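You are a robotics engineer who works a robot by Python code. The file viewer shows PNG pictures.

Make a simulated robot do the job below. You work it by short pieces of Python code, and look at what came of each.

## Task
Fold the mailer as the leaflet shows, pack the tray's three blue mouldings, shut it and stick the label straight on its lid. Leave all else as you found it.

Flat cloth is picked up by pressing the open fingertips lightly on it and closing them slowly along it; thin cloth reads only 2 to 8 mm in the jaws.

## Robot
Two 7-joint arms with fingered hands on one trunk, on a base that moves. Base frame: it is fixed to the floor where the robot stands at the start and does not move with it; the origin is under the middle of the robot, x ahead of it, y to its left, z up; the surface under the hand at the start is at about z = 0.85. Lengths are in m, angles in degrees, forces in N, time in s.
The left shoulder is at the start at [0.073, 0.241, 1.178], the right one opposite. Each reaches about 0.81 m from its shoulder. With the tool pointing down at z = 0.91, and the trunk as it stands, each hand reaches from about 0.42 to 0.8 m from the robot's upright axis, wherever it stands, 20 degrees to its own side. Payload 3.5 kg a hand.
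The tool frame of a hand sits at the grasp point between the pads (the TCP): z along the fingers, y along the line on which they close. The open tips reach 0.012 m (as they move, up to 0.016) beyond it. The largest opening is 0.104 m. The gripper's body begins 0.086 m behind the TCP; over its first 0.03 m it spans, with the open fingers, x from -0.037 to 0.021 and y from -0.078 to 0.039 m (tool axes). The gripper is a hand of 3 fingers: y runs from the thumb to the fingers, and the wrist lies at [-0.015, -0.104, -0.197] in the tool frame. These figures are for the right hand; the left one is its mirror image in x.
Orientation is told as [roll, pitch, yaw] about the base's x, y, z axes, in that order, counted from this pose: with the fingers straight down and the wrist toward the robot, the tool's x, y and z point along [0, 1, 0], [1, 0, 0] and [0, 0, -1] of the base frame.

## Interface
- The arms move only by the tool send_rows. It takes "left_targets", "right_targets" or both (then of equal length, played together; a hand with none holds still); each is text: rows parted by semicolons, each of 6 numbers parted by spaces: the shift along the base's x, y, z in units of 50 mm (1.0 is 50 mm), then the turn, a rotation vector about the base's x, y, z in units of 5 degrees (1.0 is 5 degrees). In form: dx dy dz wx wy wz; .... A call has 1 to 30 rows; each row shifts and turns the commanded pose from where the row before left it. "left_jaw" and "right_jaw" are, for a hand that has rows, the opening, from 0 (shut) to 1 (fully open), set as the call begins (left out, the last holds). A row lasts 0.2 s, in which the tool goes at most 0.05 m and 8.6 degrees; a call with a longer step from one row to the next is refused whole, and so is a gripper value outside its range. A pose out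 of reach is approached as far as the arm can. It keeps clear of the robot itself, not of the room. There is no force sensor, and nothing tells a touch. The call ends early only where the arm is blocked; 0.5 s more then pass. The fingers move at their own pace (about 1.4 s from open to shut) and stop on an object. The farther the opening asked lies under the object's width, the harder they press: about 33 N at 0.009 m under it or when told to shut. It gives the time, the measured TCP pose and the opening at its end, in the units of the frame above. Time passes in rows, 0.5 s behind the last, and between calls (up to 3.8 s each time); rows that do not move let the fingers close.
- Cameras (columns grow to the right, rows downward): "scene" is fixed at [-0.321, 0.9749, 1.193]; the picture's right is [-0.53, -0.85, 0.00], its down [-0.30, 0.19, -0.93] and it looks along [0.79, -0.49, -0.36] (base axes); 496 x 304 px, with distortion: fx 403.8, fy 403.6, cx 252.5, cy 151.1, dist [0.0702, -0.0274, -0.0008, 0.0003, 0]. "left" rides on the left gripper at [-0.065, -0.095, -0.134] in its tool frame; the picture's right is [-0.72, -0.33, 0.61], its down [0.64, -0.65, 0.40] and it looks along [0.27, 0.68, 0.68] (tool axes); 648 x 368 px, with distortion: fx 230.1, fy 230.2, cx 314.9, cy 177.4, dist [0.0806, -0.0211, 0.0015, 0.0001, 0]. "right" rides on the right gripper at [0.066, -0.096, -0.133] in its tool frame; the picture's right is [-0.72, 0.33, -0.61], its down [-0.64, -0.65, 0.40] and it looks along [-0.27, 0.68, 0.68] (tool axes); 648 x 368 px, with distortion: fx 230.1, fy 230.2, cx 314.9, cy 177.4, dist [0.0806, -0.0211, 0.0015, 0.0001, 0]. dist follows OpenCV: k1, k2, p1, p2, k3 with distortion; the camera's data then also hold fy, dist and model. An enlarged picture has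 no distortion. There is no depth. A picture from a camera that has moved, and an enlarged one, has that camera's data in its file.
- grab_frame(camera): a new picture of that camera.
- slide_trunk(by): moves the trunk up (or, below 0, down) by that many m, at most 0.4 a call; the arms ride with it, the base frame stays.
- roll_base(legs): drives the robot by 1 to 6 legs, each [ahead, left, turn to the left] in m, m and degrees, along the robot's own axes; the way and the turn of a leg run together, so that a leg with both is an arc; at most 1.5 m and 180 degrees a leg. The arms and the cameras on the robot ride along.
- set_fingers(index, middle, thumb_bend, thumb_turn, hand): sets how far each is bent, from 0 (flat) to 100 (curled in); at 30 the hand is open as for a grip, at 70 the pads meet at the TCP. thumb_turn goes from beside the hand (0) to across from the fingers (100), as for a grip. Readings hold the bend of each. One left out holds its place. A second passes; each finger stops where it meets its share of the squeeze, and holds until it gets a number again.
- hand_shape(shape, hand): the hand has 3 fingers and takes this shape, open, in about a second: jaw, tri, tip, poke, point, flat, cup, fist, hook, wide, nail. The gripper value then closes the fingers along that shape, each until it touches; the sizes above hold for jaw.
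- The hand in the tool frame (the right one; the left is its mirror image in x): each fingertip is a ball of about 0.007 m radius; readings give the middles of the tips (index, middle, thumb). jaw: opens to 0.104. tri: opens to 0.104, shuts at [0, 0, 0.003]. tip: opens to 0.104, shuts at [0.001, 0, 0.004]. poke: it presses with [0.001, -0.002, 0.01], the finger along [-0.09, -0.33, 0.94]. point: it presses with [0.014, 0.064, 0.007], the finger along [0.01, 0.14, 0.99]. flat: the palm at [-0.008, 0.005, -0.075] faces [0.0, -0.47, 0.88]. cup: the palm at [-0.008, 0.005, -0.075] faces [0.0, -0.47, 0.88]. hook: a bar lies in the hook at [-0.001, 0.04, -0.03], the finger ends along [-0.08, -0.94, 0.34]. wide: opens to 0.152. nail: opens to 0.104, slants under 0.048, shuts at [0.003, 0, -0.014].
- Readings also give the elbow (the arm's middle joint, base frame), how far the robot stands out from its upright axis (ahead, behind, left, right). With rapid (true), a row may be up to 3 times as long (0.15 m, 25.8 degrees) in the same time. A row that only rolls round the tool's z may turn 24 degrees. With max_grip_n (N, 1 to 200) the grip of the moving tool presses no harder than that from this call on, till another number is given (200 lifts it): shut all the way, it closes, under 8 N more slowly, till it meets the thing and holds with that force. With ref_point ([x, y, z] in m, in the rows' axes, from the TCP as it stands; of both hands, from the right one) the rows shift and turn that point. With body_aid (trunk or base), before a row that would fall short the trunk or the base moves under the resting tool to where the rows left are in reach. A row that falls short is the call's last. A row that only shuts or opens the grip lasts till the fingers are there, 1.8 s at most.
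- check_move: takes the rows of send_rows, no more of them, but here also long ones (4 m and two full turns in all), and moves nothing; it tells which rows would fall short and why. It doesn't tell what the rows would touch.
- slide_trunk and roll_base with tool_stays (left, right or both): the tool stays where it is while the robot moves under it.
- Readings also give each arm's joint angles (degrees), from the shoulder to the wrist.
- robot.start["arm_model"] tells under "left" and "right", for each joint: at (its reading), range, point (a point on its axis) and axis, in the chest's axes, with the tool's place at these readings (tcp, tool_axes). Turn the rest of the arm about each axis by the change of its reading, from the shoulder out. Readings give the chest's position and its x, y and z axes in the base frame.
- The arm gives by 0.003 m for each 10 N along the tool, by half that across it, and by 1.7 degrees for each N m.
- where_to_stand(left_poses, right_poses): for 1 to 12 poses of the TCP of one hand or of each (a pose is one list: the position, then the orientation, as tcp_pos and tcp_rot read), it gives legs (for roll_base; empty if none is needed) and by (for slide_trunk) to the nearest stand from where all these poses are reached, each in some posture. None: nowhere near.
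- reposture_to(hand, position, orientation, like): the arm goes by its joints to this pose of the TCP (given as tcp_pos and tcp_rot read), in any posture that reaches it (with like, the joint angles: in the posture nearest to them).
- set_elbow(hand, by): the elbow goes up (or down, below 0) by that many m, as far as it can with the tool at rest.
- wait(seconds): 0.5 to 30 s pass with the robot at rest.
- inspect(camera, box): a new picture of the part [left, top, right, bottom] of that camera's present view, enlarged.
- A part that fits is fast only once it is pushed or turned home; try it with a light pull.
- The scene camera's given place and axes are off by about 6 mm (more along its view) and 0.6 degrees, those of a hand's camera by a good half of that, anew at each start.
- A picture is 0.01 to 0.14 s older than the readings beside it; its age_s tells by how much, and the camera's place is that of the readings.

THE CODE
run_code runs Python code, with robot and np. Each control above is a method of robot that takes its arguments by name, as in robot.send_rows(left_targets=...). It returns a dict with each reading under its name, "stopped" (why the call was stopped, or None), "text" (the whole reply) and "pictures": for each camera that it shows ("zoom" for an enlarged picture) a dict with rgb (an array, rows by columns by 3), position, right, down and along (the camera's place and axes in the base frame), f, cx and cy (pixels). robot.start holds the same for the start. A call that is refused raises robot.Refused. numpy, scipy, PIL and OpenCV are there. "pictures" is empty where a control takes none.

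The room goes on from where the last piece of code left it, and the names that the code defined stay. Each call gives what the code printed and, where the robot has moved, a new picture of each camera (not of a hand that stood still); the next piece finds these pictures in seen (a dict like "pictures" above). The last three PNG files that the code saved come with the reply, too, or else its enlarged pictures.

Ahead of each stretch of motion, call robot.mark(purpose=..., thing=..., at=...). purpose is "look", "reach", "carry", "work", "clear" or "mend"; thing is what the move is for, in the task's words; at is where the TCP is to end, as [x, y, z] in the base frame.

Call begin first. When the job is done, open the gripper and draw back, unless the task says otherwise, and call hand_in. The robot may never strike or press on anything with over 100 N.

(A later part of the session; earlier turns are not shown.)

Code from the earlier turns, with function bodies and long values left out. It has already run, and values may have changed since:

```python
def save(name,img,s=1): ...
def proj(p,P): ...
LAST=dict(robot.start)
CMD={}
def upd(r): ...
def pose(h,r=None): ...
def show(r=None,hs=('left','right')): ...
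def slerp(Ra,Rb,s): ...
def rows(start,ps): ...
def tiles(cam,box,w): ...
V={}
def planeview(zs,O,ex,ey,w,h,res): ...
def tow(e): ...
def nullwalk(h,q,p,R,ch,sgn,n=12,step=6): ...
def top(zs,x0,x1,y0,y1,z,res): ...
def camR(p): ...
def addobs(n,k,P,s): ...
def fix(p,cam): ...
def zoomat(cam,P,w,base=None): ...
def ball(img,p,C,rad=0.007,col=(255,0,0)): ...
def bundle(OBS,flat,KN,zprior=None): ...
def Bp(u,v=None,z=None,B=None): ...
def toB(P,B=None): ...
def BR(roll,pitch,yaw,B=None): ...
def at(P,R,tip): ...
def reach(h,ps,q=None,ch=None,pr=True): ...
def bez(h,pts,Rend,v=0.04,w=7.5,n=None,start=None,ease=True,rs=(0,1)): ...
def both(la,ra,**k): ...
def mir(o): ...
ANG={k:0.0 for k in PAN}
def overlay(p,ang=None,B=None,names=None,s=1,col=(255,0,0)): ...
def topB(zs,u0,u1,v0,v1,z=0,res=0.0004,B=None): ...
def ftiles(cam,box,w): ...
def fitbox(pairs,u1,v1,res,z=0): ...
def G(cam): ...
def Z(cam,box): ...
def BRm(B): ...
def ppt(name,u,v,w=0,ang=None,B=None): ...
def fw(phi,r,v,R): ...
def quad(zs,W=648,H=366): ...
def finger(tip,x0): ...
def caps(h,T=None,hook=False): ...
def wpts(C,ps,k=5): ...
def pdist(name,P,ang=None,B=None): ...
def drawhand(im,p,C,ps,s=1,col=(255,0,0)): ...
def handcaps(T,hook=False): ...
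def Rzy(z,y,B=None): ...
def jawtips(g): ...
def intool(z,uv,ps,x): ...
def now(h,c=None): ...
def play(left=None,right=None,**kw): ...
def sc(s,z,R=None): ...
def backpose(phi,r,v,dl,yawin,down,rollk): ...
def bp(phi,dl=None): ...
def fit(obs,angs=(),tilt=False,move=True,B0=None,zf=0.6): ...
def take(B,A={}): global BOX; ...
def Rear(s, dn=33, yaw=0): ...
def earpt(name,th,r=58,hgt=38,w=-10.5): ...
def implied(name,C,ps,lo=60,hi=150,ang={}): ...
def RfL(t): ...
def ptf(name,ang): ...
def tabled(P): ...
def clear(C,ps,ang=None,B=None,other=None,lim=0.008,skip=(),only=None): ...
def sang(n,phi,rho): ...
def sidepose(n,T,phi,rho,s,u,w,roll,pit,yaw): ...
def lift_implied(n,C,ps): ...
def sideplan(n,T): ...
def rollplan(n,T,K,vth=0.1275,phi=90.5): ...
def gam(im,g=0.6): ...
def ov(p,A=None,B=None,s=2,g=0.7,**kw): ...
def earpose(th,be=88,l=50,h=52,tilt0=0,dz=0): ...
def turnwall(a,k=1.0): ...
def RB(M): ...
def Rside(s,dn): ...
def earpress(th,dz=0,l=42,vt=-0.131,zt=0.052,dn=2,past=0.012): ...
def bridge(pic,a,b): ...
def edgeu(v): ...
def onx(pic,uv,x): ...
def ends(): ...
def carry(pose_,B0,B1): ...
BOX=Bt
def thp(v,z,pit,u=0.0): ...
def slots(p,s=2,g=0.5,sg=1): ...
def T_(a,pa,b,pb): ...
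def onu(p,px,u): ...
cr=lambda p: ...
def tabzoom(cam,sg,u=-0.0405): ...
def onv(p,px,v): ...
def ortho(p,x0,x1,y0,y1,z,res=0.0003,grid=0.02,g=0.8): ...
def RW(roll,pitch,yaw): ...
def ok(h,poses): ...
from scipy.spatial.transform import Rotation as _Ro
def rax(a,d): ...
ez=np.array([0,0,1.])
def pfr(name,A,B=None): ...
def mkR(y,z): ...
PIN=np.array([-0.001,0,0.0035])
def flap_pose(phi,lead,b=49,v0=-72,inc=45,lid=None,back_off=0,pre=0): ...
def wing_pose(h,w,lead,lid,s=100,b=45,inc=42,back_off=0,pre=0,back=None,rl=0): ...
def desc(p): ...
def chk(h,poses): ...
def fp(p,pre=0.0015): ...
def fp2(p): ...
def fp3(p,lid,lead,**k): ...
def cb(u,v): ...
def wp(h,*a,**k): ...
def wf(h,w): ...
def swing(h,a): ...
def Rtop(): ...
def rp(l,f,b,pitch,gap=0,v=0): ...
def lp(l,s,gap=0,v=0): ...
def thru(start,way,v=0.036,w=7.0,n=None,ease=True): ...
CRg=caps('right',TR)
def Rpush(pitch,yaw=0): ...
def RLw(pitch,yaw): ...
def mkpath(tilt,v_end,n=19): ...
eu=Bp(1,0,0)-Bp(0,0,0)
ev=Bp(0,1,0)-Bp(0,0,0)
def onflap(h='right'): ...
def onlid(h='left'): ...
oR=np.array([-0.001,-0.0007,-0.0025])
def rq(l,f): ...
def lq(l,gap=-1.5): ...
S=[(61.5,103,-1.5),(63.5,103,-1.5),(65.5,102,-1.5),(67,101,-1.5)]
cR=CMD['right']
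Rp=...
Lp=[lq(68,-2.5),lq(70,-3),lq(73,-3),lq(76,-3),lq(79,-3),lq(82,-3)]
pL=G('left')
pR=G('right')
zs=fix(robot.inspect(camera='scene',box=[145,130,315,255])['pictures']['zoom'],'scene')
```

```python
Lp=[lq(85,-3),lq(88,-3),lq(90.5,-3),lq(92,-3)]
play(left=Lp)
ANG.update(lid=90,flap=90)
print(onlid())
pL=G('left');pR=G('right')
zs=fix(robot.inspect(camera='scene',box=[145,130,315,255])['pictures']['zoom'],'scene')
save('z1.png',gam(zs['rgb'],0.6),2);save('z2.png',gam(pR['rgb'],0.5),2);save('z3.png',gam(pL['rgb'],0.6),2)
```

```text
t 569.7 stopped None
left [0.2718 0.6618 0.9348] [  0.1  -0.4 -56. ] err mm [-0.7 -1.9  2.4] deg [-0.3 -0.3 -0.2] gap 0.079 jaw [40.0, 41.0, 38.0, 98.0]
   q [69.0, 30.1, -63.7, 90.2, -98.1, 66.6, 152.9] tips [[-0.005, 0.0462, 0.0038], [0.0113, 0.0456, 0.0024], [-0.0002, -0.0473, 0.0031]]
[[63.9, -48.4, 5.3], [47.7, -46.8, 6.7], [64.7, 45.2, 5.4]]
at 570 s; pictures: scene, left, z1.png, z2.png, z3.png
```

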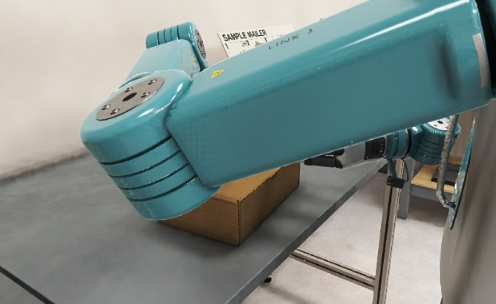

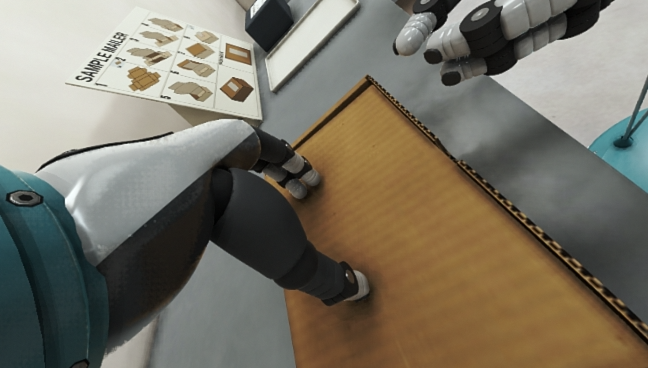

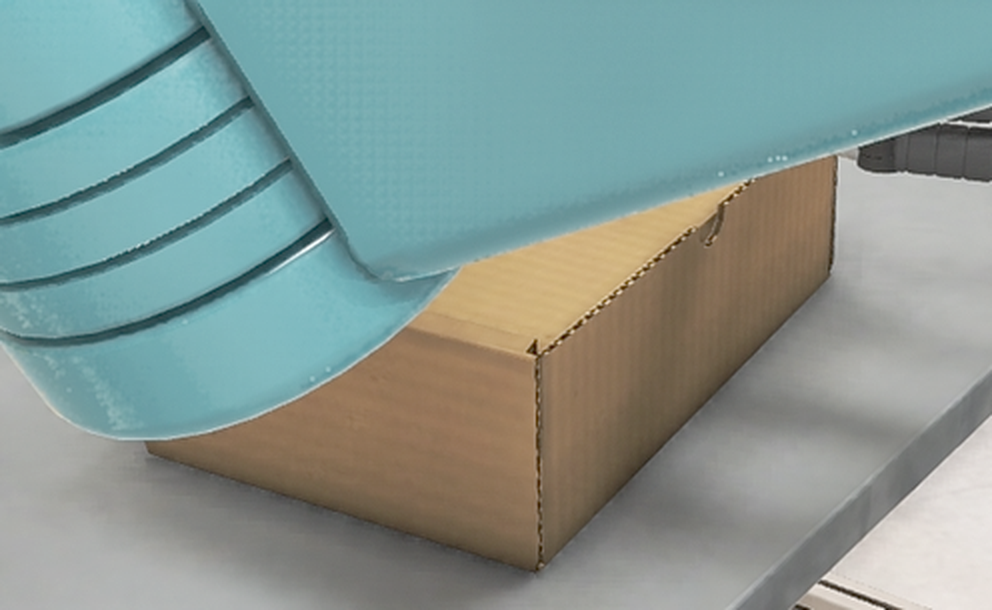

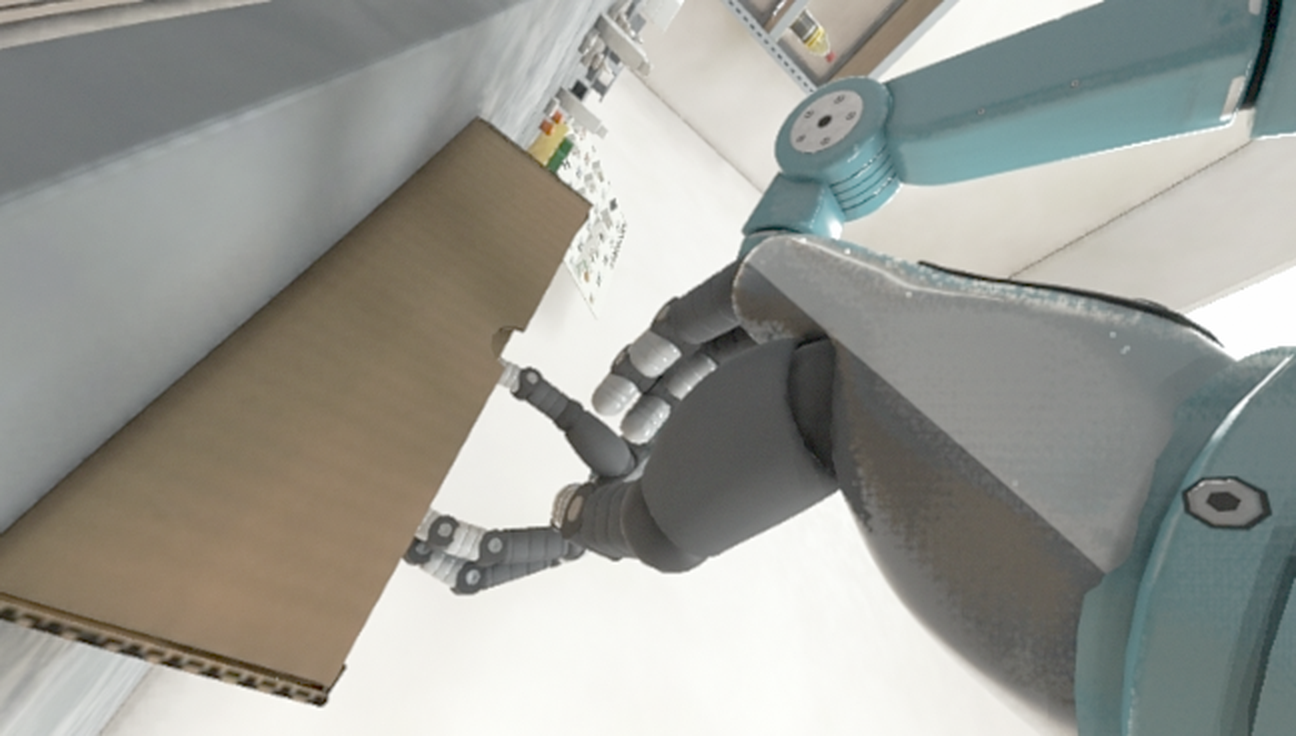

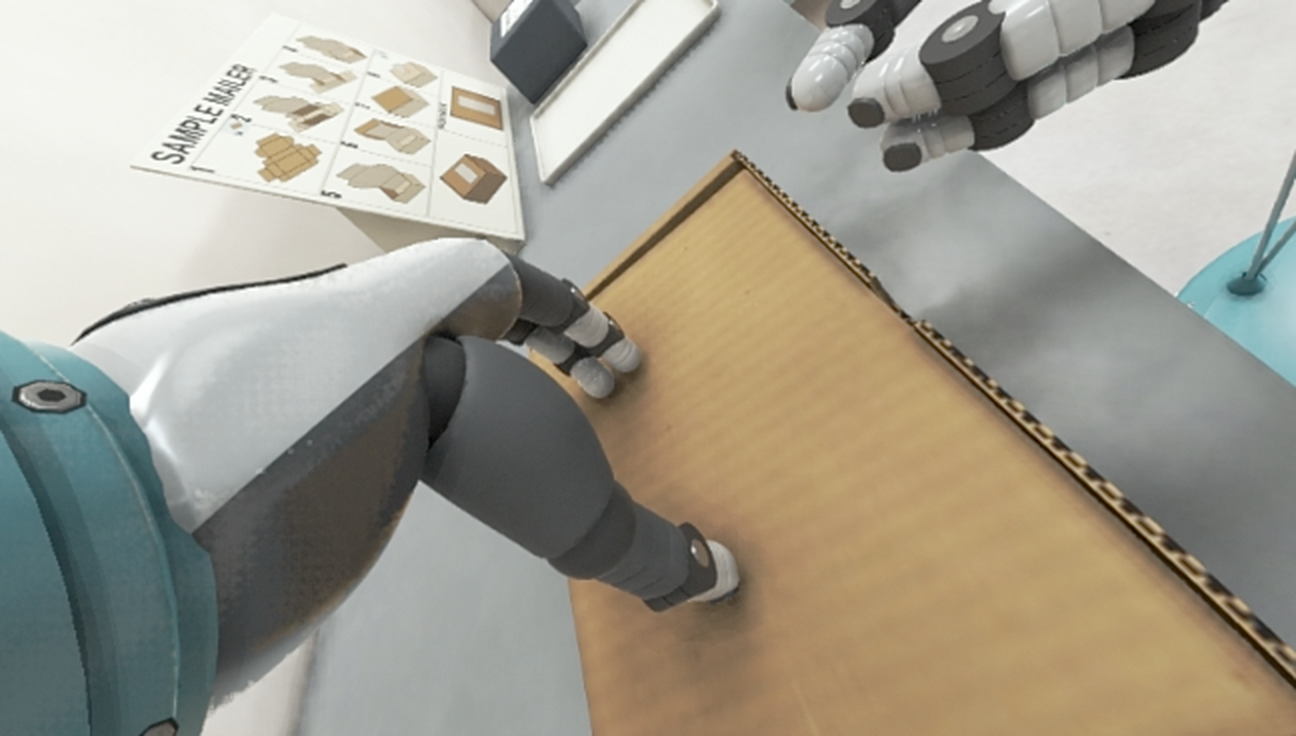

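```python
r=robot.wait(seconds=30);upd(r);show(r,('left',))
print(V.keys())
zl=fix(robot.inspect(camera='left',box=[175,15,275,115])['pictures']['zoom'],'left')
save('z1.png',np.rot90(gam(zl['rgb'],1.3),-1),2)
for k in ('L1','L2','L3','R1','R3'):
    print(k,V[k]['rgb'].shape,np.round(V[k]['position'],3))
save('z2.png',np.vstack([np.hstack([V['L1']['rgb'],V['L2']['rgb']]),np.hstack([V['L3']['rgb'],V['R1']['rgb']]),np.hstack([V['R3']['rgb'],V['R3']['rgb']*0])]),1)
```

```text
t 599.7 stopped None
left [0.2722 0.6621 0.9352] [  0.1  -0.7 -55.9] err mm [-0.3 -1.6  2.8] deg [-0.5 -0.5 -0.1] gap 0.08 jaw [40.0, 40.0, 38.0, 98.0]
   q [69.0, 30.1, -63.6, 90.3, -98.1, 66.5, 152.9] tips [[-0.005, 0.0462, 0.0038], [0.0106, 0.0477, 0.004], [-0.0002, -0.0473, 0.0031]]
dict_keys(['L1', 'R1', 'S1', 'L2', 'L3', 'R3', 'L4', 'R4', 'covR'])
Traceback (most recent call last):
  File "code313", line 6, in <module>
    print(k,V[k]['rgb'].shape,np.round(V[k]['position'],3))
            ~~~~^^^^^^^
TypeError: list indices must be integers or slices, not str
at 600 s; pictures: scene, z1.png
```

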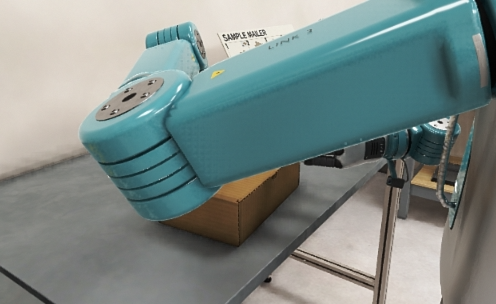

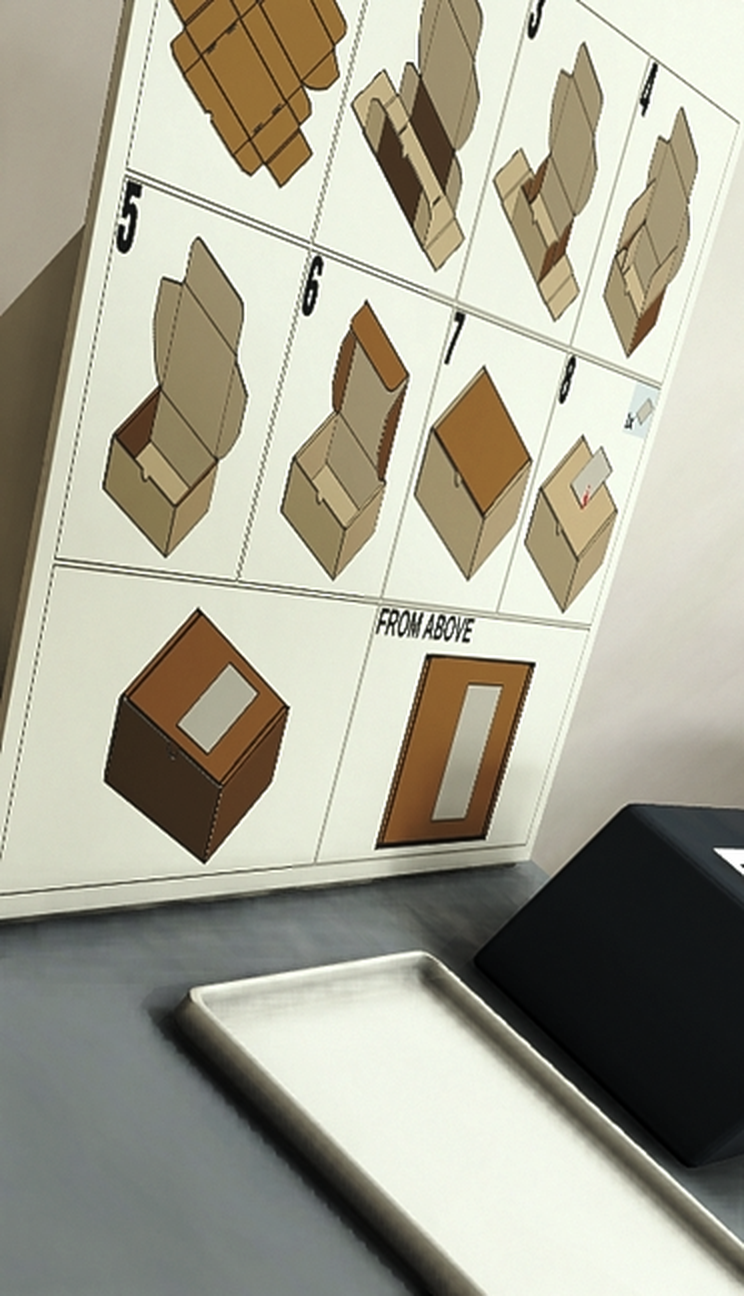

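```python
zl2=fix(robot.inspect(camera='left',box=[218,36,262,70])['pictures']['zoom'],'left')
save('z1.png',gam(zl2['rgb'],1.2),2)
import cv2
Hh=cv2.getPerspectiveTransform(np.float32([(427,656),(534,662),(486,838),(377,846)]),np.float32([(121.5,78),(-121.5,78),(-121.5,-78),(121.5,-78)]))
print(cv2.perspectiveTransform(np.float32([[(468,684),(502,686),(469,819),(432,821)]]),Hh))
for k in V:
    x=V[k]
    print(k,type(x),len(x), [ (p['rgb'].shape,np.round(p['position'],2).tolist()) for p in x] if isinstance(x,list) else '')
```

```text
[[[ 17.6274  56.8038]
  [-60.9928  56.1921]
  [-68.0294 -59.7314]
  [ 16.1931 -59.5747]]]
L1 <class 'list'> 24 [((372, 648, 3), [0.24, 0.36, 1.27]), ((372, 648, 3), [0.24, 0.36, 1.27]), ((372, 648, 3), [0.24, 0.36, 1.27]), ((372, 648, 3), [0.24, 0.36, 1.27]), ((372, 648, 3), [0.24, 0.36, 1.27]), ((372, 648, 3), [0.24, 0.36, 1.27]), ((372, 648, 3), [0.24, 0.36, 1.27]), ((372, 648, 3), [0.24, 0.36, 1.27]), ((372, 648, 3), [0.24, 0.36, 1.27]), ((372, 648, 3), [0.24, 0.36, 1.27]), ((372, 648, 3), [0.24, 0.36, 1.27]), ((372, 648, 3), [0.24, 0.36, 1.27]), ((372, 648, 3), [0.24, 0.36, 1.27]), ((372, 648, 3), [0.24, 0.36, 1.27]), ((372, 648, 3), [0.24, 0.36, 1.27]), ((372, 648, 3), [0.24, 0.36, 1.27]), ((372, 648, 3), [0.24, 0.36, 1.27]), ((372, 648, 3), [0.24, 0.36, 1.27]), ((372, 648, 3), [0.24, 0.36, 1.27]), ((372, 648, 3), [0.24, 0.36, 1.27]), ((372, 648, 3), [0.24, 0.36, 1.27]), ((372, 648, 3), [0.24, 0.36, 1.27]), ((372, 648, 3), [0.24, 0.36, 1.27]), ((372, 648, 3), [0.24, 0.36, 1.27])]
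R1 <class 'list'> 15 [((372, 648, 3), [0.38, 0.1, 1.27]), ((372, 648, 3), [0.38, 0.1, 1.27]), ((372, 648, 3), [0.38, 0.1, 1.27]), ((372, 648, 3), [0.38, 0.1, 1.27]), ((372, 648, 3), [0.38, 0.1, 1.27]), ((372, 648, 3), [0.38, 0.1, 1.27]), ((372, 648, 3), [0.38, 0.1, 1.27]), ((372, 648, 3), [0.38, 0.1, 1.27]), ((372, 648, 3), [0.38, 0.1, 1.27]), ((372, 648, 3), [0.38, 0.1, 1.27]), ((372, 648, 3), [0.38, 0.1, 1.27]), ((372, 648, 3), [0.38, 0.1, 1.27]), ((372, 648, 3), [0.38, 0.1, 1.27]), ((372, 648, 3), [0.38, 0.1, 1.27]), ((372, 648, 3), [0.38, 0.1, 1.27])]
S1 <class 'list'> 25 [((305, 496, 3), [-0.32, 0.97, 1.19]), ((305, 496, 3), [-0.32, 0.97, 1.19]), ((305, 496, 3), [-0.32, 0.97, 1.19]), ((305, 496, 3), [-0.32, 0.97, 1.19]), ((305, 496, 3), [-0.32, 0.97, 1.19]), ((305, 496, 3), [-0.32, 0.97, 1.19]), ((305, 496, 3), [-0.32, 0.97, 1.19]), ((305, 496, 3), [-0.32, 0.97, 1.19]), ((305, 496, 3), [-0.32, 0.97, 1.19]), ((305, 496, 3), [-0.32, 0.97, 1.19]), ((305, 496, 3), [-0.32, 0.97, 1.19]), ((305, 496, 3), [-0.32, 0.97, 1.19]), ((305, 496, 3), [-0.32, 0.97, 1.19]), ((305, 496, 3), [-0.32, 0.97, 1.19]), ((305, 496, 3), [-0.32, 0.97, 1.19]), ((305, 496, 3), [-0.32, 0.97, 1.19]), ((305, 496, 3), [-0.32, 0.97, 1.19]), ((305, 496, 3), [-0.32, 0.97, 1.19]), ((305, 496, 3), [-0.32, 0.97, 1.19]), ((305, 496, 3), [-0.32, 0.97, 1.19]), ((305, 496, 3), [-0.32, 0.97, 1.19]), ((305, 496, 3), [-0.32, 0.97, 1.19]), ((305, 496, 3), [-0.32, 0.97, 1.19]), ((305, 496, 3), [-0.32, 0.97, 1.19]), ((305, 496, 3), [-0.32, 0.97, 1.19])]
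L2 <class 'list'> 24 [((372, 648, 3), [0.25, 0.24, 1.23]), ((372, 648, 3), [0.25, 0.24, 1.23]), ((372, 648, 3), [0.25, 0.24, 1.23]), ((372, 648, 3), [0.25, 0.24, 1.23]), ((372, 648, 3), [0.25, 0.24, 1.23]), ((372, 648, 3), [0.25, 0.24, 1.23]), ((372, 648, 3), [0.25, 0.24, 1.23]), ((372, 648, 3), [0.25, 0.24, 1.23]), ((372, 648, 3), [0.25, 0.24, 1.23]), ((372, 648, 3), [0.25, 0.24, 1.23]), ((372, 648, 3), [0.25, 0.24, 1.23]), ((372, 648, 3), [0.25, 0.24, 1.23]), ((372, 648, 3), [0.25, 0.24, 1.23]), ((372, 648, 3), [0.25, 0.24, 1.23]), ((372, 648, 3), [0.25, 0.24, 1.23]), ((372, 648, 3), [0.25, 0.24, 1.23]), ((372, 648, 3), [0.25, 0.24, 1.23]), ((372, 648, 3), [0.25, 0.24, 1.23]), ((372, 648, 3), [0.25, 0.24, 1.23]), ((372, 648, 3), [0.25, 0.24, 1.23]), ((372, 648, 3), [0.25, 0.24, 1.23]), ((372, 648, 3), [0.25, 0.24, 1.23]), ((372, 648, 3), [0.25, 0.24, 1.23]), ((372, 648, 3), [0.25, 0.24, 1.23])]
L3 <class 'list'> 8 [((372, 648, 3), [0.35, 0.11, 1.2]), ((372, 648, 3), [0.35, 0.11, 1.2]), ((372, 648, 3), [0.35, 0.11, 1.2]), ((372, 648, 3), [0.35, 0.11, 1.2]), ((372, 648, 3), [0.35, 0.11, 1.2]), ((372, 648, 3), [0.35, 0.11, 1.2]), ((372, 648, 3), [0.35, 0.11, 1.2]), ((372, 648, 3), [0.35, 0.11, 1.2])]
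R3 <class 'list'> 12 [((372, 648, 3), [0.26, -0.19, 1.22]), ((372, 648, 3), [0.26, -0.19, 1.22]), ((372, 648, 3), [0.26, -0.19, 1.22]), ((372, 648, 3), [0.26, -0.19, 1.22]), ((372, 648, 3), [0.26, -0.19, 1.22]), ((372, 648, 3), [0.26, -0.19, 1.22]), ((372, 648, 3), [0.26, -0.19, 1.22]), ((372, 648, 3), [0.26, -0.19, 1.22]), ((372, 648, 3), [0.26, -0.19, 1.22]), ((372, 648, 3), [0.26, -0.19, 1.22]), ((372, 648, 3), [0.26, -0.19, 1.22]), ((372, 648, 3), [0.26, -0.19, 1.22])]
L4 <class 'list'> 24 [((372, 648, 3), [0.1, 0.65, 1.2]), ((372, 648, 3), [0.1, 0.65, 1.2]), ((372, 648, 3), [0.1, 0.65, 1.2]), ((372, 648, 3), [0.1, 0.65, 1.2]), ((372, 648, 3), [0.1, 0.65, 1.2]), ((372, 648, 3), [0.1, 0.65, 1.2]), ((372, 648, 3), [0.1, 0.65, 1.2]), ((372, 648, 3), [0.1, 0.65, 1.2]), ((372, 648, 3), [0.1, 0.65, 1.2]), ((372, 648, 3), [0.1, 0.65, 1.2]), ((372, 648, 3), [0.1, 0.65, 1.2]), ((372, 648, 3), [0.1, 0.65, 1.2]), ((372, 648, 3), [0.1, 0.65, 1.2]), ((372, 648, 3), [0.1, 0.65, 1.2]), ((372, 648, 3), [0.1, 0.65, 1.2]), ((372, 648, 3), [0.1, 0.65, 1.2]), ((372, 648, 3), [0.1, 0.65, 1.2]), ((372, 648, 3), [0.1, 0.65, 1.2]), ((372, 648, 3), [0.1, 0.65, 1.2]), ((372, 648, 3), [0.1, 0.65, 1.2]), ((372, 648, 3), [0.1, 0.65, 1.2]), ((372, 648, 3), [0.1, 0.65, 1.2]), ((372, 648, 3), [0.1, 0.65, 1.2]), ((372, 648, 3), [0.1, 0.65, 1.2])]
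R4 <class 'list'> 18 [((372, 648, 3), [0.14, 0.34, 1.22]), ((372, 648, 3), [0.14, 0.34, 1.22]), ((372, 648, 3), [0.14, 0.34, 1.22]), ((372, 648, 3), [0.14, 0.34, 1.22]), ((372, 648, 3), [0.14, 0.34, 1.22]), ((372, 648, 3), [0.14, 0.34, 1.22]), ((372, 648, 3), [0.14, 0.34, 1.22]), ((372, 648, 3), [0.14, 0.34, 1.22]), ((372, 648, 3), [0.14, 0.34, 1.22]), ((372, 648, 3), [0.14, 0.34, 1.22]), ((372, 648, 3), [0.14, 0.34, 1.22]), ((372, 648, 3), [0.14, 0.34, 1.22]), ((372, 648, 3), [0.14, 0.34, 1.22]), ((372, 648, 3), [0.14, 0.34, 1.22]), ((372, 648, 3), [0.14, 0.34, 1.22]), ((372, 648, 3), [0.14, 0.34, 1.22]), ((372, 648, 3), [0.14, 0.34, 1.22]), ((372, 648, 3), [0.14, 0.34, 1.22])]
covR <class 'dict'> 13
at 600 s; pictures: z1.png
```

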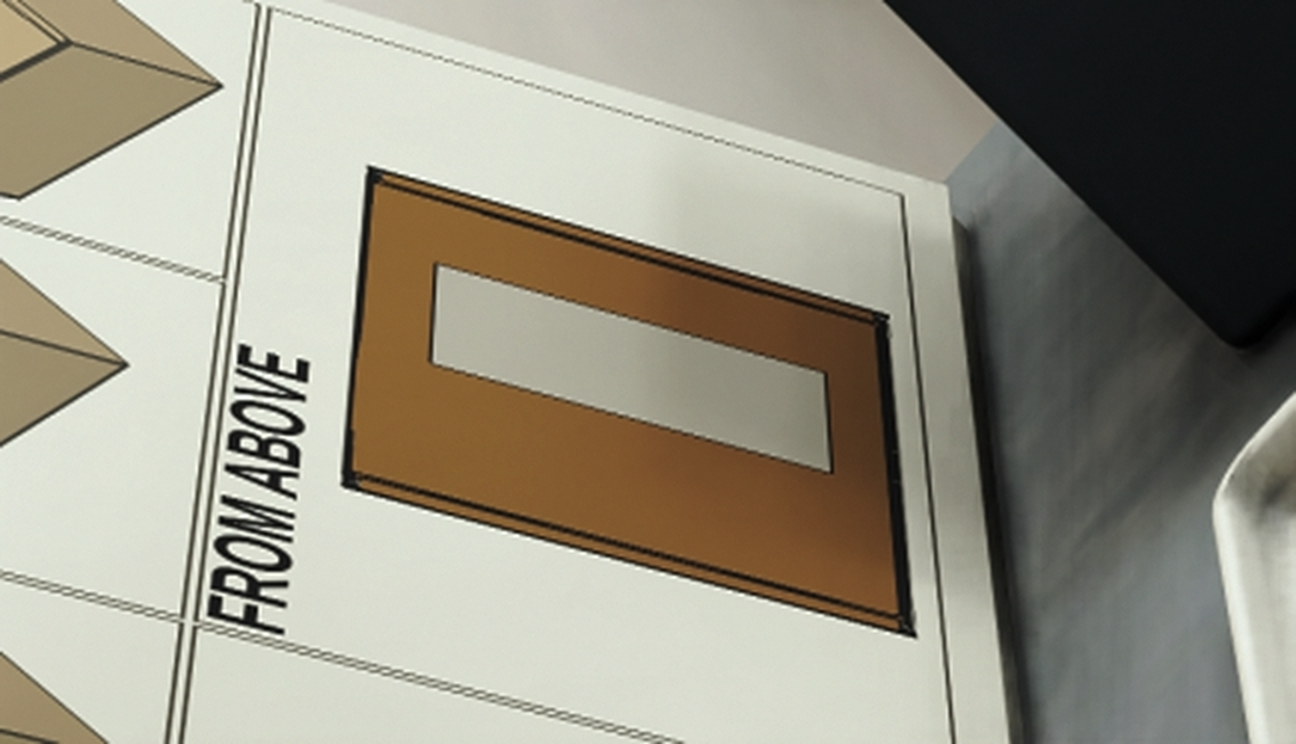

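```python
Hh=cv2.getPerspectiveTransform(np.float32([(342,486),(368,166),(888,316),(916,637)]),np.float32([(120.5,78.3),(-120.5,78.3),(-120.5,-78.3),(120.5,-78.3)]))
q=cv2.perspectiveTransform(np.float32([[(431,363),(435,262),(826,372),(833,474)]]),Hh)[0];print(q,q.mean(0))
Pn=np.array([0.52,0.025,0.92])
ims=[]
for k in ('L1','R1','L2','L3','R3','R4'):
    best=None
    for p in V[k]:
        d=Pn-np.array(p['position'])
        if d@np.array(p['along'])<=0: continue
        px=np.ravel(proj(p,Pn)); e=np.hypot(px[0]-324,px[1]-186)
        if 0<px[0]<648 and 0<px[1]<372 and (best is None or e<best[0]): best=(e,p)
    if best: ims.append(gam(best[1]['rgb'],0.6));print(k,best[0])
while len(ims)%2: ims.append(ims[0]*0)
save('z2.png',np.vstack([np.hstack(ims[i:i+2]) for i in range(0,len(ims),2)]),1)
zd=fix(robot.inspect(camera='left',box=[240,0,310,55])['pictures']['zoom'],'left')
save('z1.png',gam(zd['rgb'],0.6),2)
```

```text
[[ 17.8841  57.0954]
 [-59.2544  57.5772]
 [-59.6139 -57.3855]
 [ 18.3764 -57.4529]] [-20.6519  -0.0415]
R1 168.4731308240861
L2 66.56402605332184
L3 153.85567490262594
R3 156.2087702055759
at 600 s; pictures: z2.png, z1.png
```

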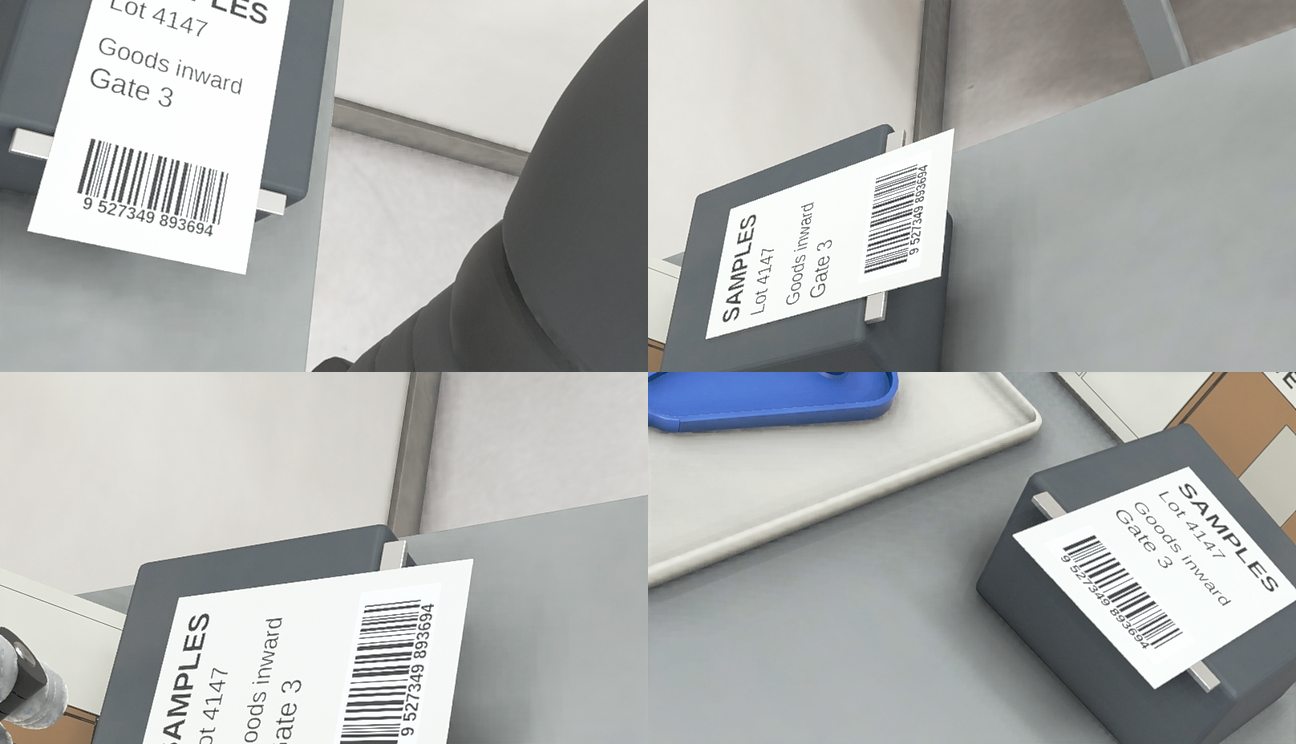

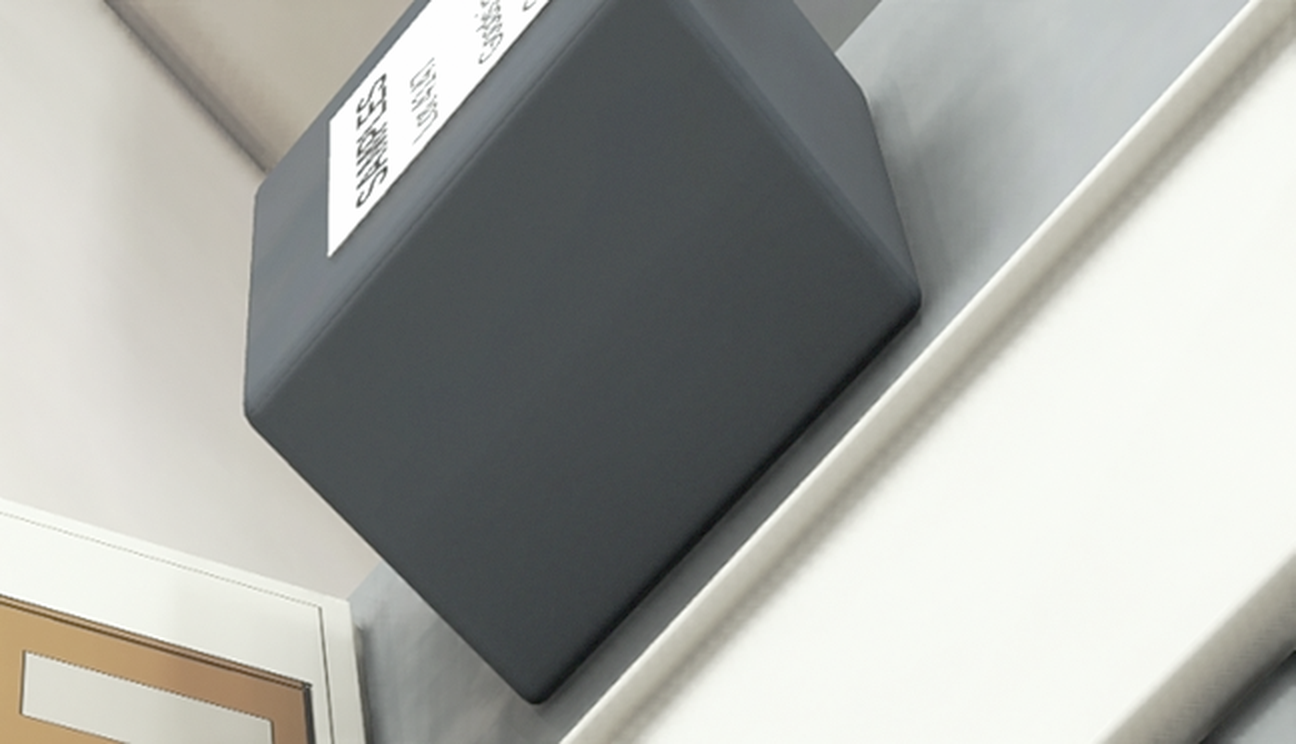

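```python
LN=np.array([0.5095,0.0195,0.925]);LA=np.array([np.cos(np.radians(21.6)),np.sin(np.radians(21.6)),0])
def Rlab(ax,pitch):
    z=np.cos(np.radians(pitch))*ax-np.sin(np.radians(pitch))*ez
    y=-np.sin(np.radians(pitch))*ax-np.cos(np.radians(pitch))*ez
    return mkR(y,z)
Rg=Rlab(LA,10)
gp=(LN+0.012*LA-Rg@PIN,Rg)
pre=(gp[0]-0.045*LA+[0,0,0.003],Rg)
cR=CMD['right']
way=[(Bp(-0.098,-0.16,0.135),slerp(cR[1],Rg,0.3)),(np.array([0.335,0.20,0.985]),slerp(cR[1],Rg,0.68)),(pre[0]-0.04*LA+[-0.008,0.03,0.02],slerp(cR[1],Rg,0.95)),pre]
gR=thru(cR,way,v=0.04)
for p in gR: print(desc(p),clear(CRg,p,ANG,BOX,other=(caps('left'),pose('left')),lim=0.02))
print(ok('right',gR+[gp]))
```

```text
[-105.  -55.  115.] wrist [-302. -158.  124.] {}
[-102.  -76.  120.] wrist [-298. -179.  141.] {}
[-99. -99. 125.] wrist [-295. -201.  159.] {}
[ -97. -125.  130.] wrist [-292. -223.  177.] {}
[ -98. -153.  134.] wrist [-291. -247.  193.] {}
[-100. -184.  137.] wrist [-292. -272.  208.] {}
[-106. -218.  139.] wrist [-297. -300.  220.] {}
[-114. -255.  140.] wrist [-304. -330.  230.] {}
[-125. -293.  139.] wrist [-312. -361.  238.] {}
[-136. -333.  138.] wrist [-323. -393.  244.] {}
[-149. -375.  136.] wrist [-334. -426.  249.] {}
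[-162. -417.  133.] wrist [-345. -459.  252.] {}
[-174. -459.  130.] wrist [-356. -491.  254.] {}
[-184. -500.  126.] wrist [-365. -521.  255.] {}
[-191. -539.  121.] wrist [-370. -550.  253.] {}
[-192. -574.  115.] wrist [-370. -575.  249.] {}
[-188. -605.  107.] wrist [-364. -597.  243.] {}
[-177. -631.   97.] wrist [-352. -616.  234.] {}
[-161. -653.   86.] wrist [-336. -631.  223.] {}
[-144. -671.   76.] wrist [-318. -644.  212.] {}
right hand would fall short: row 6, 7, 8 (row 6: joint 4 at its end (1 is at the shoulder); short by 0.011 m and 2.0 degrees; another posture of the arm reaches the last
at 600 s; pictures: scene
```

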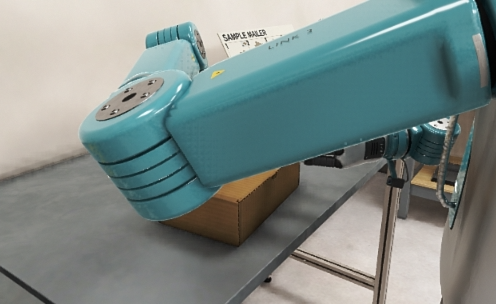

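```python
way=[(Bp(-0.072,-0.155,0.122),rax(ez,6)@slerp(cR[1],Rg,0.22)),(Bp(-0.055,-0.30,0.135),rax(ez,6)@slerp(cR[1],Rg,0.55)),(Bp(-0.125,-0.52,0.125),slerp(cR[1],Rg,0.88)),(pre[0]-0.018*LA+[-0.010,0.028,0.016],Rg),pre]
gR=thru(cR,way,v=0.04)
for p in gR: print(desc(p),clear(CRg,p,ANG,BOX,other=(caps('left'),pose('left')),lim=0.02))
s=ok('right',gR+[gp]);print(s)
```

```text
[-100.  -62.  113.] wrist [-295. -170.  121.] {}
[-91. -90. 116.] wrist [-282. -203.  134.] {}
[ -82. -120.  118.] wrist [-269. -236.  149.] {}
[ -73. -150.  122.] wrist [-257. -268.  165.] {}
[ -65. -180.  125.] wrist [-246. -297.  182.] {}
[ -59. -209.  128.] wrist [-238. -321.  198.] {}
[ -55. -239.  131.] wrist [-233. -343.  214.] {}
[ -53. -270.  133.] wrist [-232. -362.  228.] {}
[ -55. -302.  135.] wrist [-235. -382.  241.] {}
[ -61. -337.  136.] wrist [-241. -402.  250.] {}
[ -70. -375.  136.] wrist [-250. -425.  258.] {}
[ -82. -413.  135.] wrist [-262. -449.  262.] {}
[ -96. -452.  133.] wrist [-276. -473.  264.] {}
[-112. -490.  129.] wrist [-290. -498.  263.] {}
[-128. -527.  124.] wrist [-305. -523.  259.] {}
[-143. -562.  117.] wrist [-319. -547.  253.] {}
[-154. -594.  109.] wrist [-329. -572.  245.] {}
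[-158. -623.   99.] wrist [-332. -596.  235.] {}
[-153. -648.   87.] wrist [-327. -621.  224.] {}
[-144. -671.   76.] wrist [-318. -644.  212.] {}
right hand would fall short: row 18 (row 18: joint 7 at its end (1 is at the shoulder); short by 0.018 m and 1.0 degrees; another posture of the arm reaches the last pose
at 600 s; pictures: scene
```

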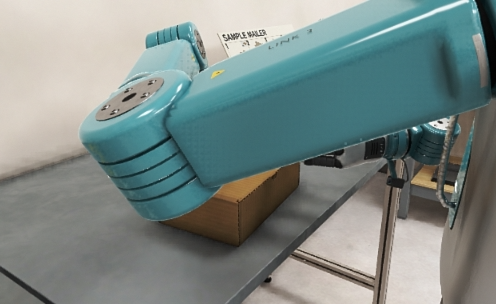

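```python
from scipy.optimize import least_squares as _ls
AM=robot.start['arm_model']
def FK(h,q,all_=False):
    m=AM[h];Rr=np.eye(3);t=np.zeros(3);pts=[]
    for i in range(7):
        p=np.array(m['point'][i]);Q=rax(m['axis'][i],q[i]-m['at'][i]);pts.append(Rr@p+t)
        t=t+Rr@(p-Q@p);Rr=Rr@Q
    Cx=np.array(LAST['chest axes']).T;c0=np.array(LAST['chest position'])
    P=c0+Cx@(Rr@np.array(m['tcp'])+t);R=Cx@Rr@np.array(m['tool_axes']).T
    return (P,R,[c0+Cx@p for p in pts]) if all_ else (P,R)
def IK(h,T,q0,wq=0.0002,ez_=None):
    lo,hi=np.array(AM[h]['range']).T
    def f(q):
        P,R,pts=FK(h,q,True);r=[*(P-T[0])*10,*_Ro.from_matrix(R@T[1].T).as_rotvec()*2,*(wq*(q-q0))]
        if ez_ is not None: r.append((pts[3][2]-ez_)*1.0)
        return r
    s=_ls(f,np.clip(q0,lo+0.1,hi-0.1),bounds=(lo,hi));P,R=FK(h,s.x)
    return s.x,np.linalg.norm(P-T[0])
qR=np.array(LAST['right_joint angles']);print(FK('right',qR)[0],pose('right')[0],LAST['right_elbow'])
q=qR
for p in gR+[gp]:
    q,e=IK('right',p,q);print(np.round(q),round(e,4),np.round(FK('right',q,True)[2][3],2))
print(chk('right',gR+[gp]))
```

```text
[0.1837 0.5722 0.9658] [0.1848 0.5713 0.9661] [0.248, 0.1902, 1.0849]
[  79.   35. -128.  132.  -56.  -65.   29.] 0.0 [0.25 0.16 1.11]
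[  85.   41. -131.  133.  -55.  -58.   29.] 0.0 [0.25 0.13 1.14]
[  92.   48. -134.  134.  -55.  -50.   30.] 0.0 [0.24 0.1  1.17]
[  99.   53. -138.  133.  -55.  -41.   29.] 0.0 [0.23 0.08 1.2 ]
[ 106.   57. -141.  133.  -54.  -32.   27.] 0.0 [0.22 0.06 1.22]
[ 114.   60. -146.  132.  -51.  -26.   23.] 0.0 [0.21 0.04 1.24]
[ 119.   65. -147.  131.  -40.  -18.    8.] 0.0 [0.19 0.02 1.24]
[ 123.   70. -147.  130.  -13.  -13.  -23.] 0.0 [0.18 0.   1.24]
[ 126.   75. -147.  130.   23.  -13.  -65.] 0.0 [ 0.16 -0.01  1.23]
[ 130.   81. -147.  129.   48.  -18.  -96.] 0.0 [ 0.13 -0.03  1.22]
[ 133.   88. -146.  128.   60.  -25. -116.] 0.0 [ 0.11 -0.05  1.21]
[ 132.   95. -142.  127.   66.  -31. -130.] 0.0 [ 0.08 -0.06  1.19]
[ 131.  101. -138.  125.   69.  -36. -141.] 0.0 [ 0.06 -0.07  1.17]
[ 129.  106. -134.  123.   70.  -39. -150.] 0.0 [ 0.03 -0.07  1.16]
[ 127.  110. -132.  119.   72.  -40. -159.] 0.0 [ 0.02 -0.07  1.15]
[ 126.  112. -130.  116.   73.  -40. -168.] 0.0 [ 0.   -0.07  1.15]
[ 100.  107. -114.  111.   79.  -28. -172.] 0.0001 [ 0.01 -0.08  1.2 ]
[  35.  106.  -67.  105.   89.   -7. -172.] 0.0011 [ 0.06 -0.06  1.27]
[  20.  104.  -56.  100.   90.   -3. -172.] 0.0036 [ 0.08 -0.06  1.26]
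[   9.  101.  -46.   94.   90.   -2. -172.] 0.0063 [ 0.09 -0.05  1.25]
[ -26.   98.   -6.   87.   90.   -8. -172.] 0.0071 [ 0.12 -0.04  1.23]
right hand would fall short: row 18 (row 18: joint 7 at its end (1 is at the shoulder); short by 0.018 m and 1.0 degrees; another posture of the arm reaches the last pose; with body_aid the robot looks for a place from which the rows are in reach)
right fingertips at the last pose, as now bent (base frame): [[0.521, 0.017, 0.907], [0.514, 0.033, 0.907], [0.525, 0.025, 0.95]]
at 600 s; pictures: scene
```

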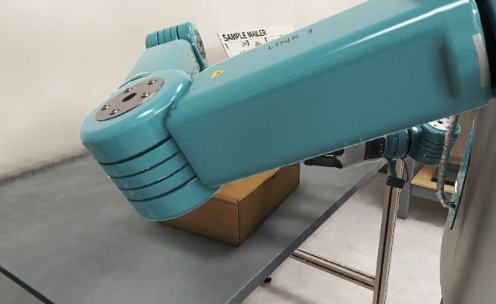

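```python
Rpl=Rlab(eu,22);pl=(Bp(-0.042,-0.0206,0.110),Rpl)
for nm,T in (('grasp',gp),('place',pl)):
    for br,q0 in (('A',[60,50,-70,90,70,-40,-150]),('B',[60,50,-70,90,-110,40,30])):
        for zel in (0.98,1.03,1.08,1.13,1.18):
            q,e=IK('right',T,np.array(q0,float),wq=0.00002,ez_=zel)
            print(nm,br,np.round(q),round(e,4),np.round(FK('right',q,True)[2][3],2))
print(qR)
```

```text
grasp A [ -21.   86.    2.   88.   78.  -21. -172.] 0.0079 [ 0.09 -0.05  1.18]
grasp A [ -23.   88.    2.   87.   80.  -18. -172.] 0.0075 [ 0.1  -0.05  1.19]
grasp A [ -19.   91.   -4.   87.   83.  -16. -172.] 0.0073 [ 0.1  -0.05  1.2 ]
grasp A [ -23.   93.   -3.   87.   85.  -13. -172.] 0.0071 [ 0.11 -0.05  1.21]
grasp A [ -25.   96.   -4.   87.   88.  -10. -172.] 0.007 [ 0.11 -0.05  1.22]
grasp B [  20.   33.   42.   81. -136.   80.  -40.] 0.0 [0.1  0.08 0.98]
grasp B [   5.   51.   25.   81. -115.   61.  -26.] 0.0 [0.07 0.   1.03]
grasp B [  -4.   64.   15.   81. -102.   48.  -21.] 0.0 [ 0.07 -0.03  1.08]
grasp B [-10.  75.   7.  81. -90.  36. -19.] 0.0 [ 0.08 -0.05  1.13]
grasp B [ -9.  86.  -9.  81. -73.  23. -23.] 0.0 [ 0.1  -0.05  1.18]
place A [  44.   -2.  -59.  112.    7. -114. -125.] 0.0 [0.13 0.33 0.98]
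place A [  59.    4.  -72.  112.   24. -109. -108.] 0.0 [0.19 0.31 1.03]
place A [  71.    7.  -82.  112.   35. -102.  -96.] 0.0 [0.22 0.31 1.08]
place A [ 82.   8. -92. 112.  44. -95. -87.] 0.0 [0.24 0.32 1.13]
place A [  92.    7. -101.  112.   51.  -87.  -79.] 0.0 [0.25 0.32 1.18]
place B [  51.    1.  -65.  112. -164.  112.   64.] 0.0001 [0.16 0.32 1.  ]
place B [  59.    4.  -72.  112. -156.  109.   72.] 0.0 [0.19 0.31 1.03]
place B [  71.    7.  -82.  112. -145.  102.   84.] 0.0 [0.22 0.31 1.08]
place B [  82.    8.  -92.  112. -136.   95.   93.] 0.0 [0.24 0.32 1.13]
place B [  92.    7. -101.  112. -129.   87.  101.] 0.0 [0.25 0.32 1.18]
[  73.6   29.4 -125.5  129.4  -56.7  -71.1   27.7]
at 600 s; pictures: none, as the robot has not moved
```

```python
pre=(gp[0]-0.06*LA+[0,0,0.02],Rg)
def hand_low(C,T):
    return min((T[0]+T[1]@a)[2]-r for n,a0,a1,r in C for a in (a0,a1))
for zel in (1.12,1.16,1.2):
    qg,e=IK('right',pre,np.array([10,80,-20,85,-85,30,-15.]),wq=0.00005,ez_=zel)
    print(zel,np.round(qg),e)
    for t in np.linspace(0,1,11):
        P,R,pts=FK('right',qR+(qg-qR)*t,True)
        print('  ',round(t,1),np.round(P,3),np.round(toB(P)*1000),'low',round(hand_low(CRg,(P,R)),3),'el',np.round(pts[3],2),clear(CRg,(P,R),ANG,BOX,lim=0.025))
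```

```text
1.12 [ 142.  114. -140.   92.  -94.   43.  -19.] 1.9256736055852035e-06
   0.0 [0.184 0.572 0.966] [-107.  -34.  113.] low 0.873 el [0.24 0.19 1.09] {}
   0.1 [0.243 0.554 0.973] [-65. -80. 120.] low 0.884 el [0.25 0.15 1.12] {}
   0.2 [0.303 0.524 0.984] [ -28. -136.  131.] low 0.909 el [0.24 0.11 1.16] {'index1-front': 16.5, 'index2-front': 24.6, 'knuckles-front': 23.9, 'index1-lid': 14.8, 'index2-lid': 17.0, 'index1-flap': 16.9, 'index2-flap': 21.4, 'index1-feR': 18.4, 'index1-outR': 16.0, 'index2-outR': 23.1, 'knuckles-outR': 23.1, 'index1-brR': 13.1, 'index2-brR': 18.5, 'index1-inR': 14.4, 'index2-inR': 19.2, 'index1-wingR': 17.0, 'index2-wingR': 19.3}
   0.3 [0.361 0.483 0.996] [   0. -202.  143.] low 0.94 el [0.23 0.07 1.18] {}
   0.4 [0.414 0.428 1.009] [  18. -276.  156.] low 0.949 el [0.21 0.04 1.2 ] {}
   0.5 [0.458 0.361 1.021] [  22. -356.  168.] low 0.959 el [0.18 0.   1.21] {}
   0.6 [0.491 0.284 1.029] [  11. -439.  176.] low 0.967 el [ 0.14 -0.03  1.21] {}
   0.7 [0.508 0.202 1.028] [ -16. -518.  175.] low 0.968 el [ 0.11 -0.05  1.2 ] {}
   0.8 [0.508 0.122 1.016] [ -57. -587.  163.] low 0.958 el [ 0.07 -0.06  1.18] {}
   0.9 [0.492 0.051 0.988] [-107. -639.  135.] low 0.935 el [ 0.04 -0.07  1.16] {}
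   1.0 [ 0.462 -0.     0.946] [-159. -669.   93.] low 0.897 el [ 0.02 -0.07  1.12] {}
1.16 [ 125.  107. -133.   92.  -85.   33.  -19.] 1.6738323835951088e-06
   0.0 [0.184 0.572 0.966] [-107.  -34.  113.] low 0.873 el [0.24 0.19 1.09] {}
   0.1 [0.239 0.554 0.967] [-68. -77. 114.] low 0.878 el [0.25 0.15 1.11] {'index2-front': 22.3, 'index2-lid': 21.0, 'index3-lid': 22.9, 'index2-flap': 22.1, 'index3-flap': 24.4}
   0.2 [0.294 0.527 0.97 ] [ -35. -129.  117.] low 0.895 el [0.24 0.12 1.14] {'index1-front': 7.1, 'index2-front': 11.6, 'knuckles-front': 23.5, 'index1-lid': 5.0, 'index2-lid': 6.1, 'index3-lid': 17.9, 'index1-flap': 6.2, 'index2-flap': 8.5, 'index1-feR': 14.5, 'index2-feR': 21.9, 'index1-outR': 14.0, 'index2-outR': 21.2, 'index3-outR': 24.1, 'knuckles-outR': 24.2, 'index1-brR': 11.3, 'index2-brR': 16.0, 'index3-brR': 19.5, 'index1-inR': 11.2, 'index2-inR': 15.8, 'index3-inR': 20.1, 'index1-wingR': 12.1, 'index2-wingR': 13.9, 'index3-wingR': 20.2}
   0.3 [0.348 0.489 0.974] [  -8. -190.  121.] low 0.921 el [0.23 0.08 1.17] {}
   0.4 [0.398 0.439 0.98 ] [  10. -258.  127.] low 0.924 el [0.21 0.05 1.18] {}
   0.5 [0.442 0.378 0.986] [  17. -333.  133.] low 0.927 el [0.19 0.01 1.2 ] {}
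   0.6 [0.477 0.307 0.991] [  10. -411.  138.] low 0.93 el [ 0.16 -0.01  1.2 ] {}
   0.7 [0.497 0.229 0.992] [ -11. -489.  139.] low 0.932 el [ 0.13 -0.04  1.2 ] {}
   0.8 [0.502 0.148 0.986] [ -48. -562.  133.] low 0.929 el [ 0.09 -0.06  1.2 ] {}
   0.9 [0.491 0.069 0.971] [ -99. -623.  118.] low 0.918 el [ 0.06 -0.07  1.18] {}
   1.0 [ 0.462 -0.     0.946] [-159. -669.   93.] low 0.897 el [ 0.02 -0.07  1.16] {}
1.2 [  95.  102. -113.   92.  -74.   23.  -23.] 3.079795217941058e-07
   0.0 [0.184 0.572 0.966] [-107.  -34.  113.] low 0.873 el [0.24 0.19 1.09] {}
   0.1 [0.233 0.555 0.959] [-73. -74. 106.] low 0.872 el [0.24 0.15 1.1 ] {'index1-front': 24.7, 'index2-front': 16.9, 'index3-front': 19.0, 'index2-lid': 15.3, 'index3-lid': 17.2, 'index2-flap': 16.5, 'index3-flap': 18.4}
   0.2 [0.284 0.529 0.953] [ -43. -122.  100.] low 0.879 el [0.24 0.12 1.12] {'index1-front': -2.8, 'index2-front': -2.4, 'index3-front': 24.9, 'middle1-front': 16.7, 'middle2-front': 17.0, 'index1-lid': -6.1, 'index2-lid': -5.8, 'index3-lid': 3.9, 'middle1-lid': 14.3, 'middle2-lid': 14.6, 'middle3-lid': 21.5, 'index1-flap': -4.6, 'index2-flap': -4.3, 'index3-flap': 20.0, 'middle1-flap': 15.7, 'middle2-flap': 16.0, 'index1-feR': 21.7, 'index2-feR': 19.5, 'index3-feR': 18.1, 'index1-outR': 23.2, 'index2-outR': 19.3, 'index3-outR': 15.5, 'index1-brR': 19.6, 'index2-brR': 14.0, 'index3-brR': 10.6, 'index1-inR': 18.3, 'index2-inR': 13.2, 'index3-inR': 11.0, 'index1-wingR': 18.0, 'index2-wingR': 10.8, 'index3-wingR': 10.6}
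   0.3 [0.333 0.494 0.949] [ -18. -178.   96.] low 0.892 el [0.23 0.09 1.14] {'middle1-front': 17.0, 'middle2-front': 23.8, 'index1-lid': 24.7, 'middle1-lid': 16.1, 'middle2-lid': 16.4, 'index1-feR': 14.3, 'index2-feR': 14.6, 'middle1-feR': 10.4, 'middle2-feR': 10.7, 'index1-outR': 11.9, 'index2-outR': 12.2, 'index3-outR': 23.4, 'middle1-outR': 5.9, 'middle2-outR': 6.2, 'middle3-outR': 21.2, 'index1-brR': 15.2, 'index2-brR': 15.5, 'index3-brR': 24.6, 'middle1-brR': 6.1, 'middle2-brR': 6.4, 'middle3-brR': 21.3, 'index1-inR': 18.3, 'index2-inR': 18.6, 'middle1-inR': 11.0, 'middle2-inR': 11.3, 'index1-wingR': 22.6, 'index2-wingR': 22.9, 'middle1-wingR': 15.3, 'middle2-wingR': 15.6}
   0.4 [0.38  0.448 0.945] [  -1. -241.   92.] low 0.895 el [0.21 0.05 1.15] {}
   0.5 [0.421 0.392 0.943] [   6. -310.   90.] low 0.888 el [0.19 0.02 1.16] {}
   0.6 [0.455 0.326 0.943] [   2. -384.   90.] low 0.885 el [ 0.17 -0.    1.18] {}
   0.7 [0.479 0.251 0.944] [ -16. -461.   91.] low 0.885 el [ 0.14 -0.03  1.19] {}
   0.8 [0.49  0.17  0.945] [ -48. -536.   92.] low 0.888 el [ 0.11 -0.05  1.19] {}
   0.9 [0.484 0.085 0.946] [ -96. -607.   93.] low 0.893 el [ 0.08 -0.06  1.2 ] {}
   1.0 [ 0.462 -0.     0.946] [-159. -669.   93.] low 0.897 el [ 0.04 -0.07  1.2 ] {}
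at 600 s; pictures: none, as the robot has not moved
```

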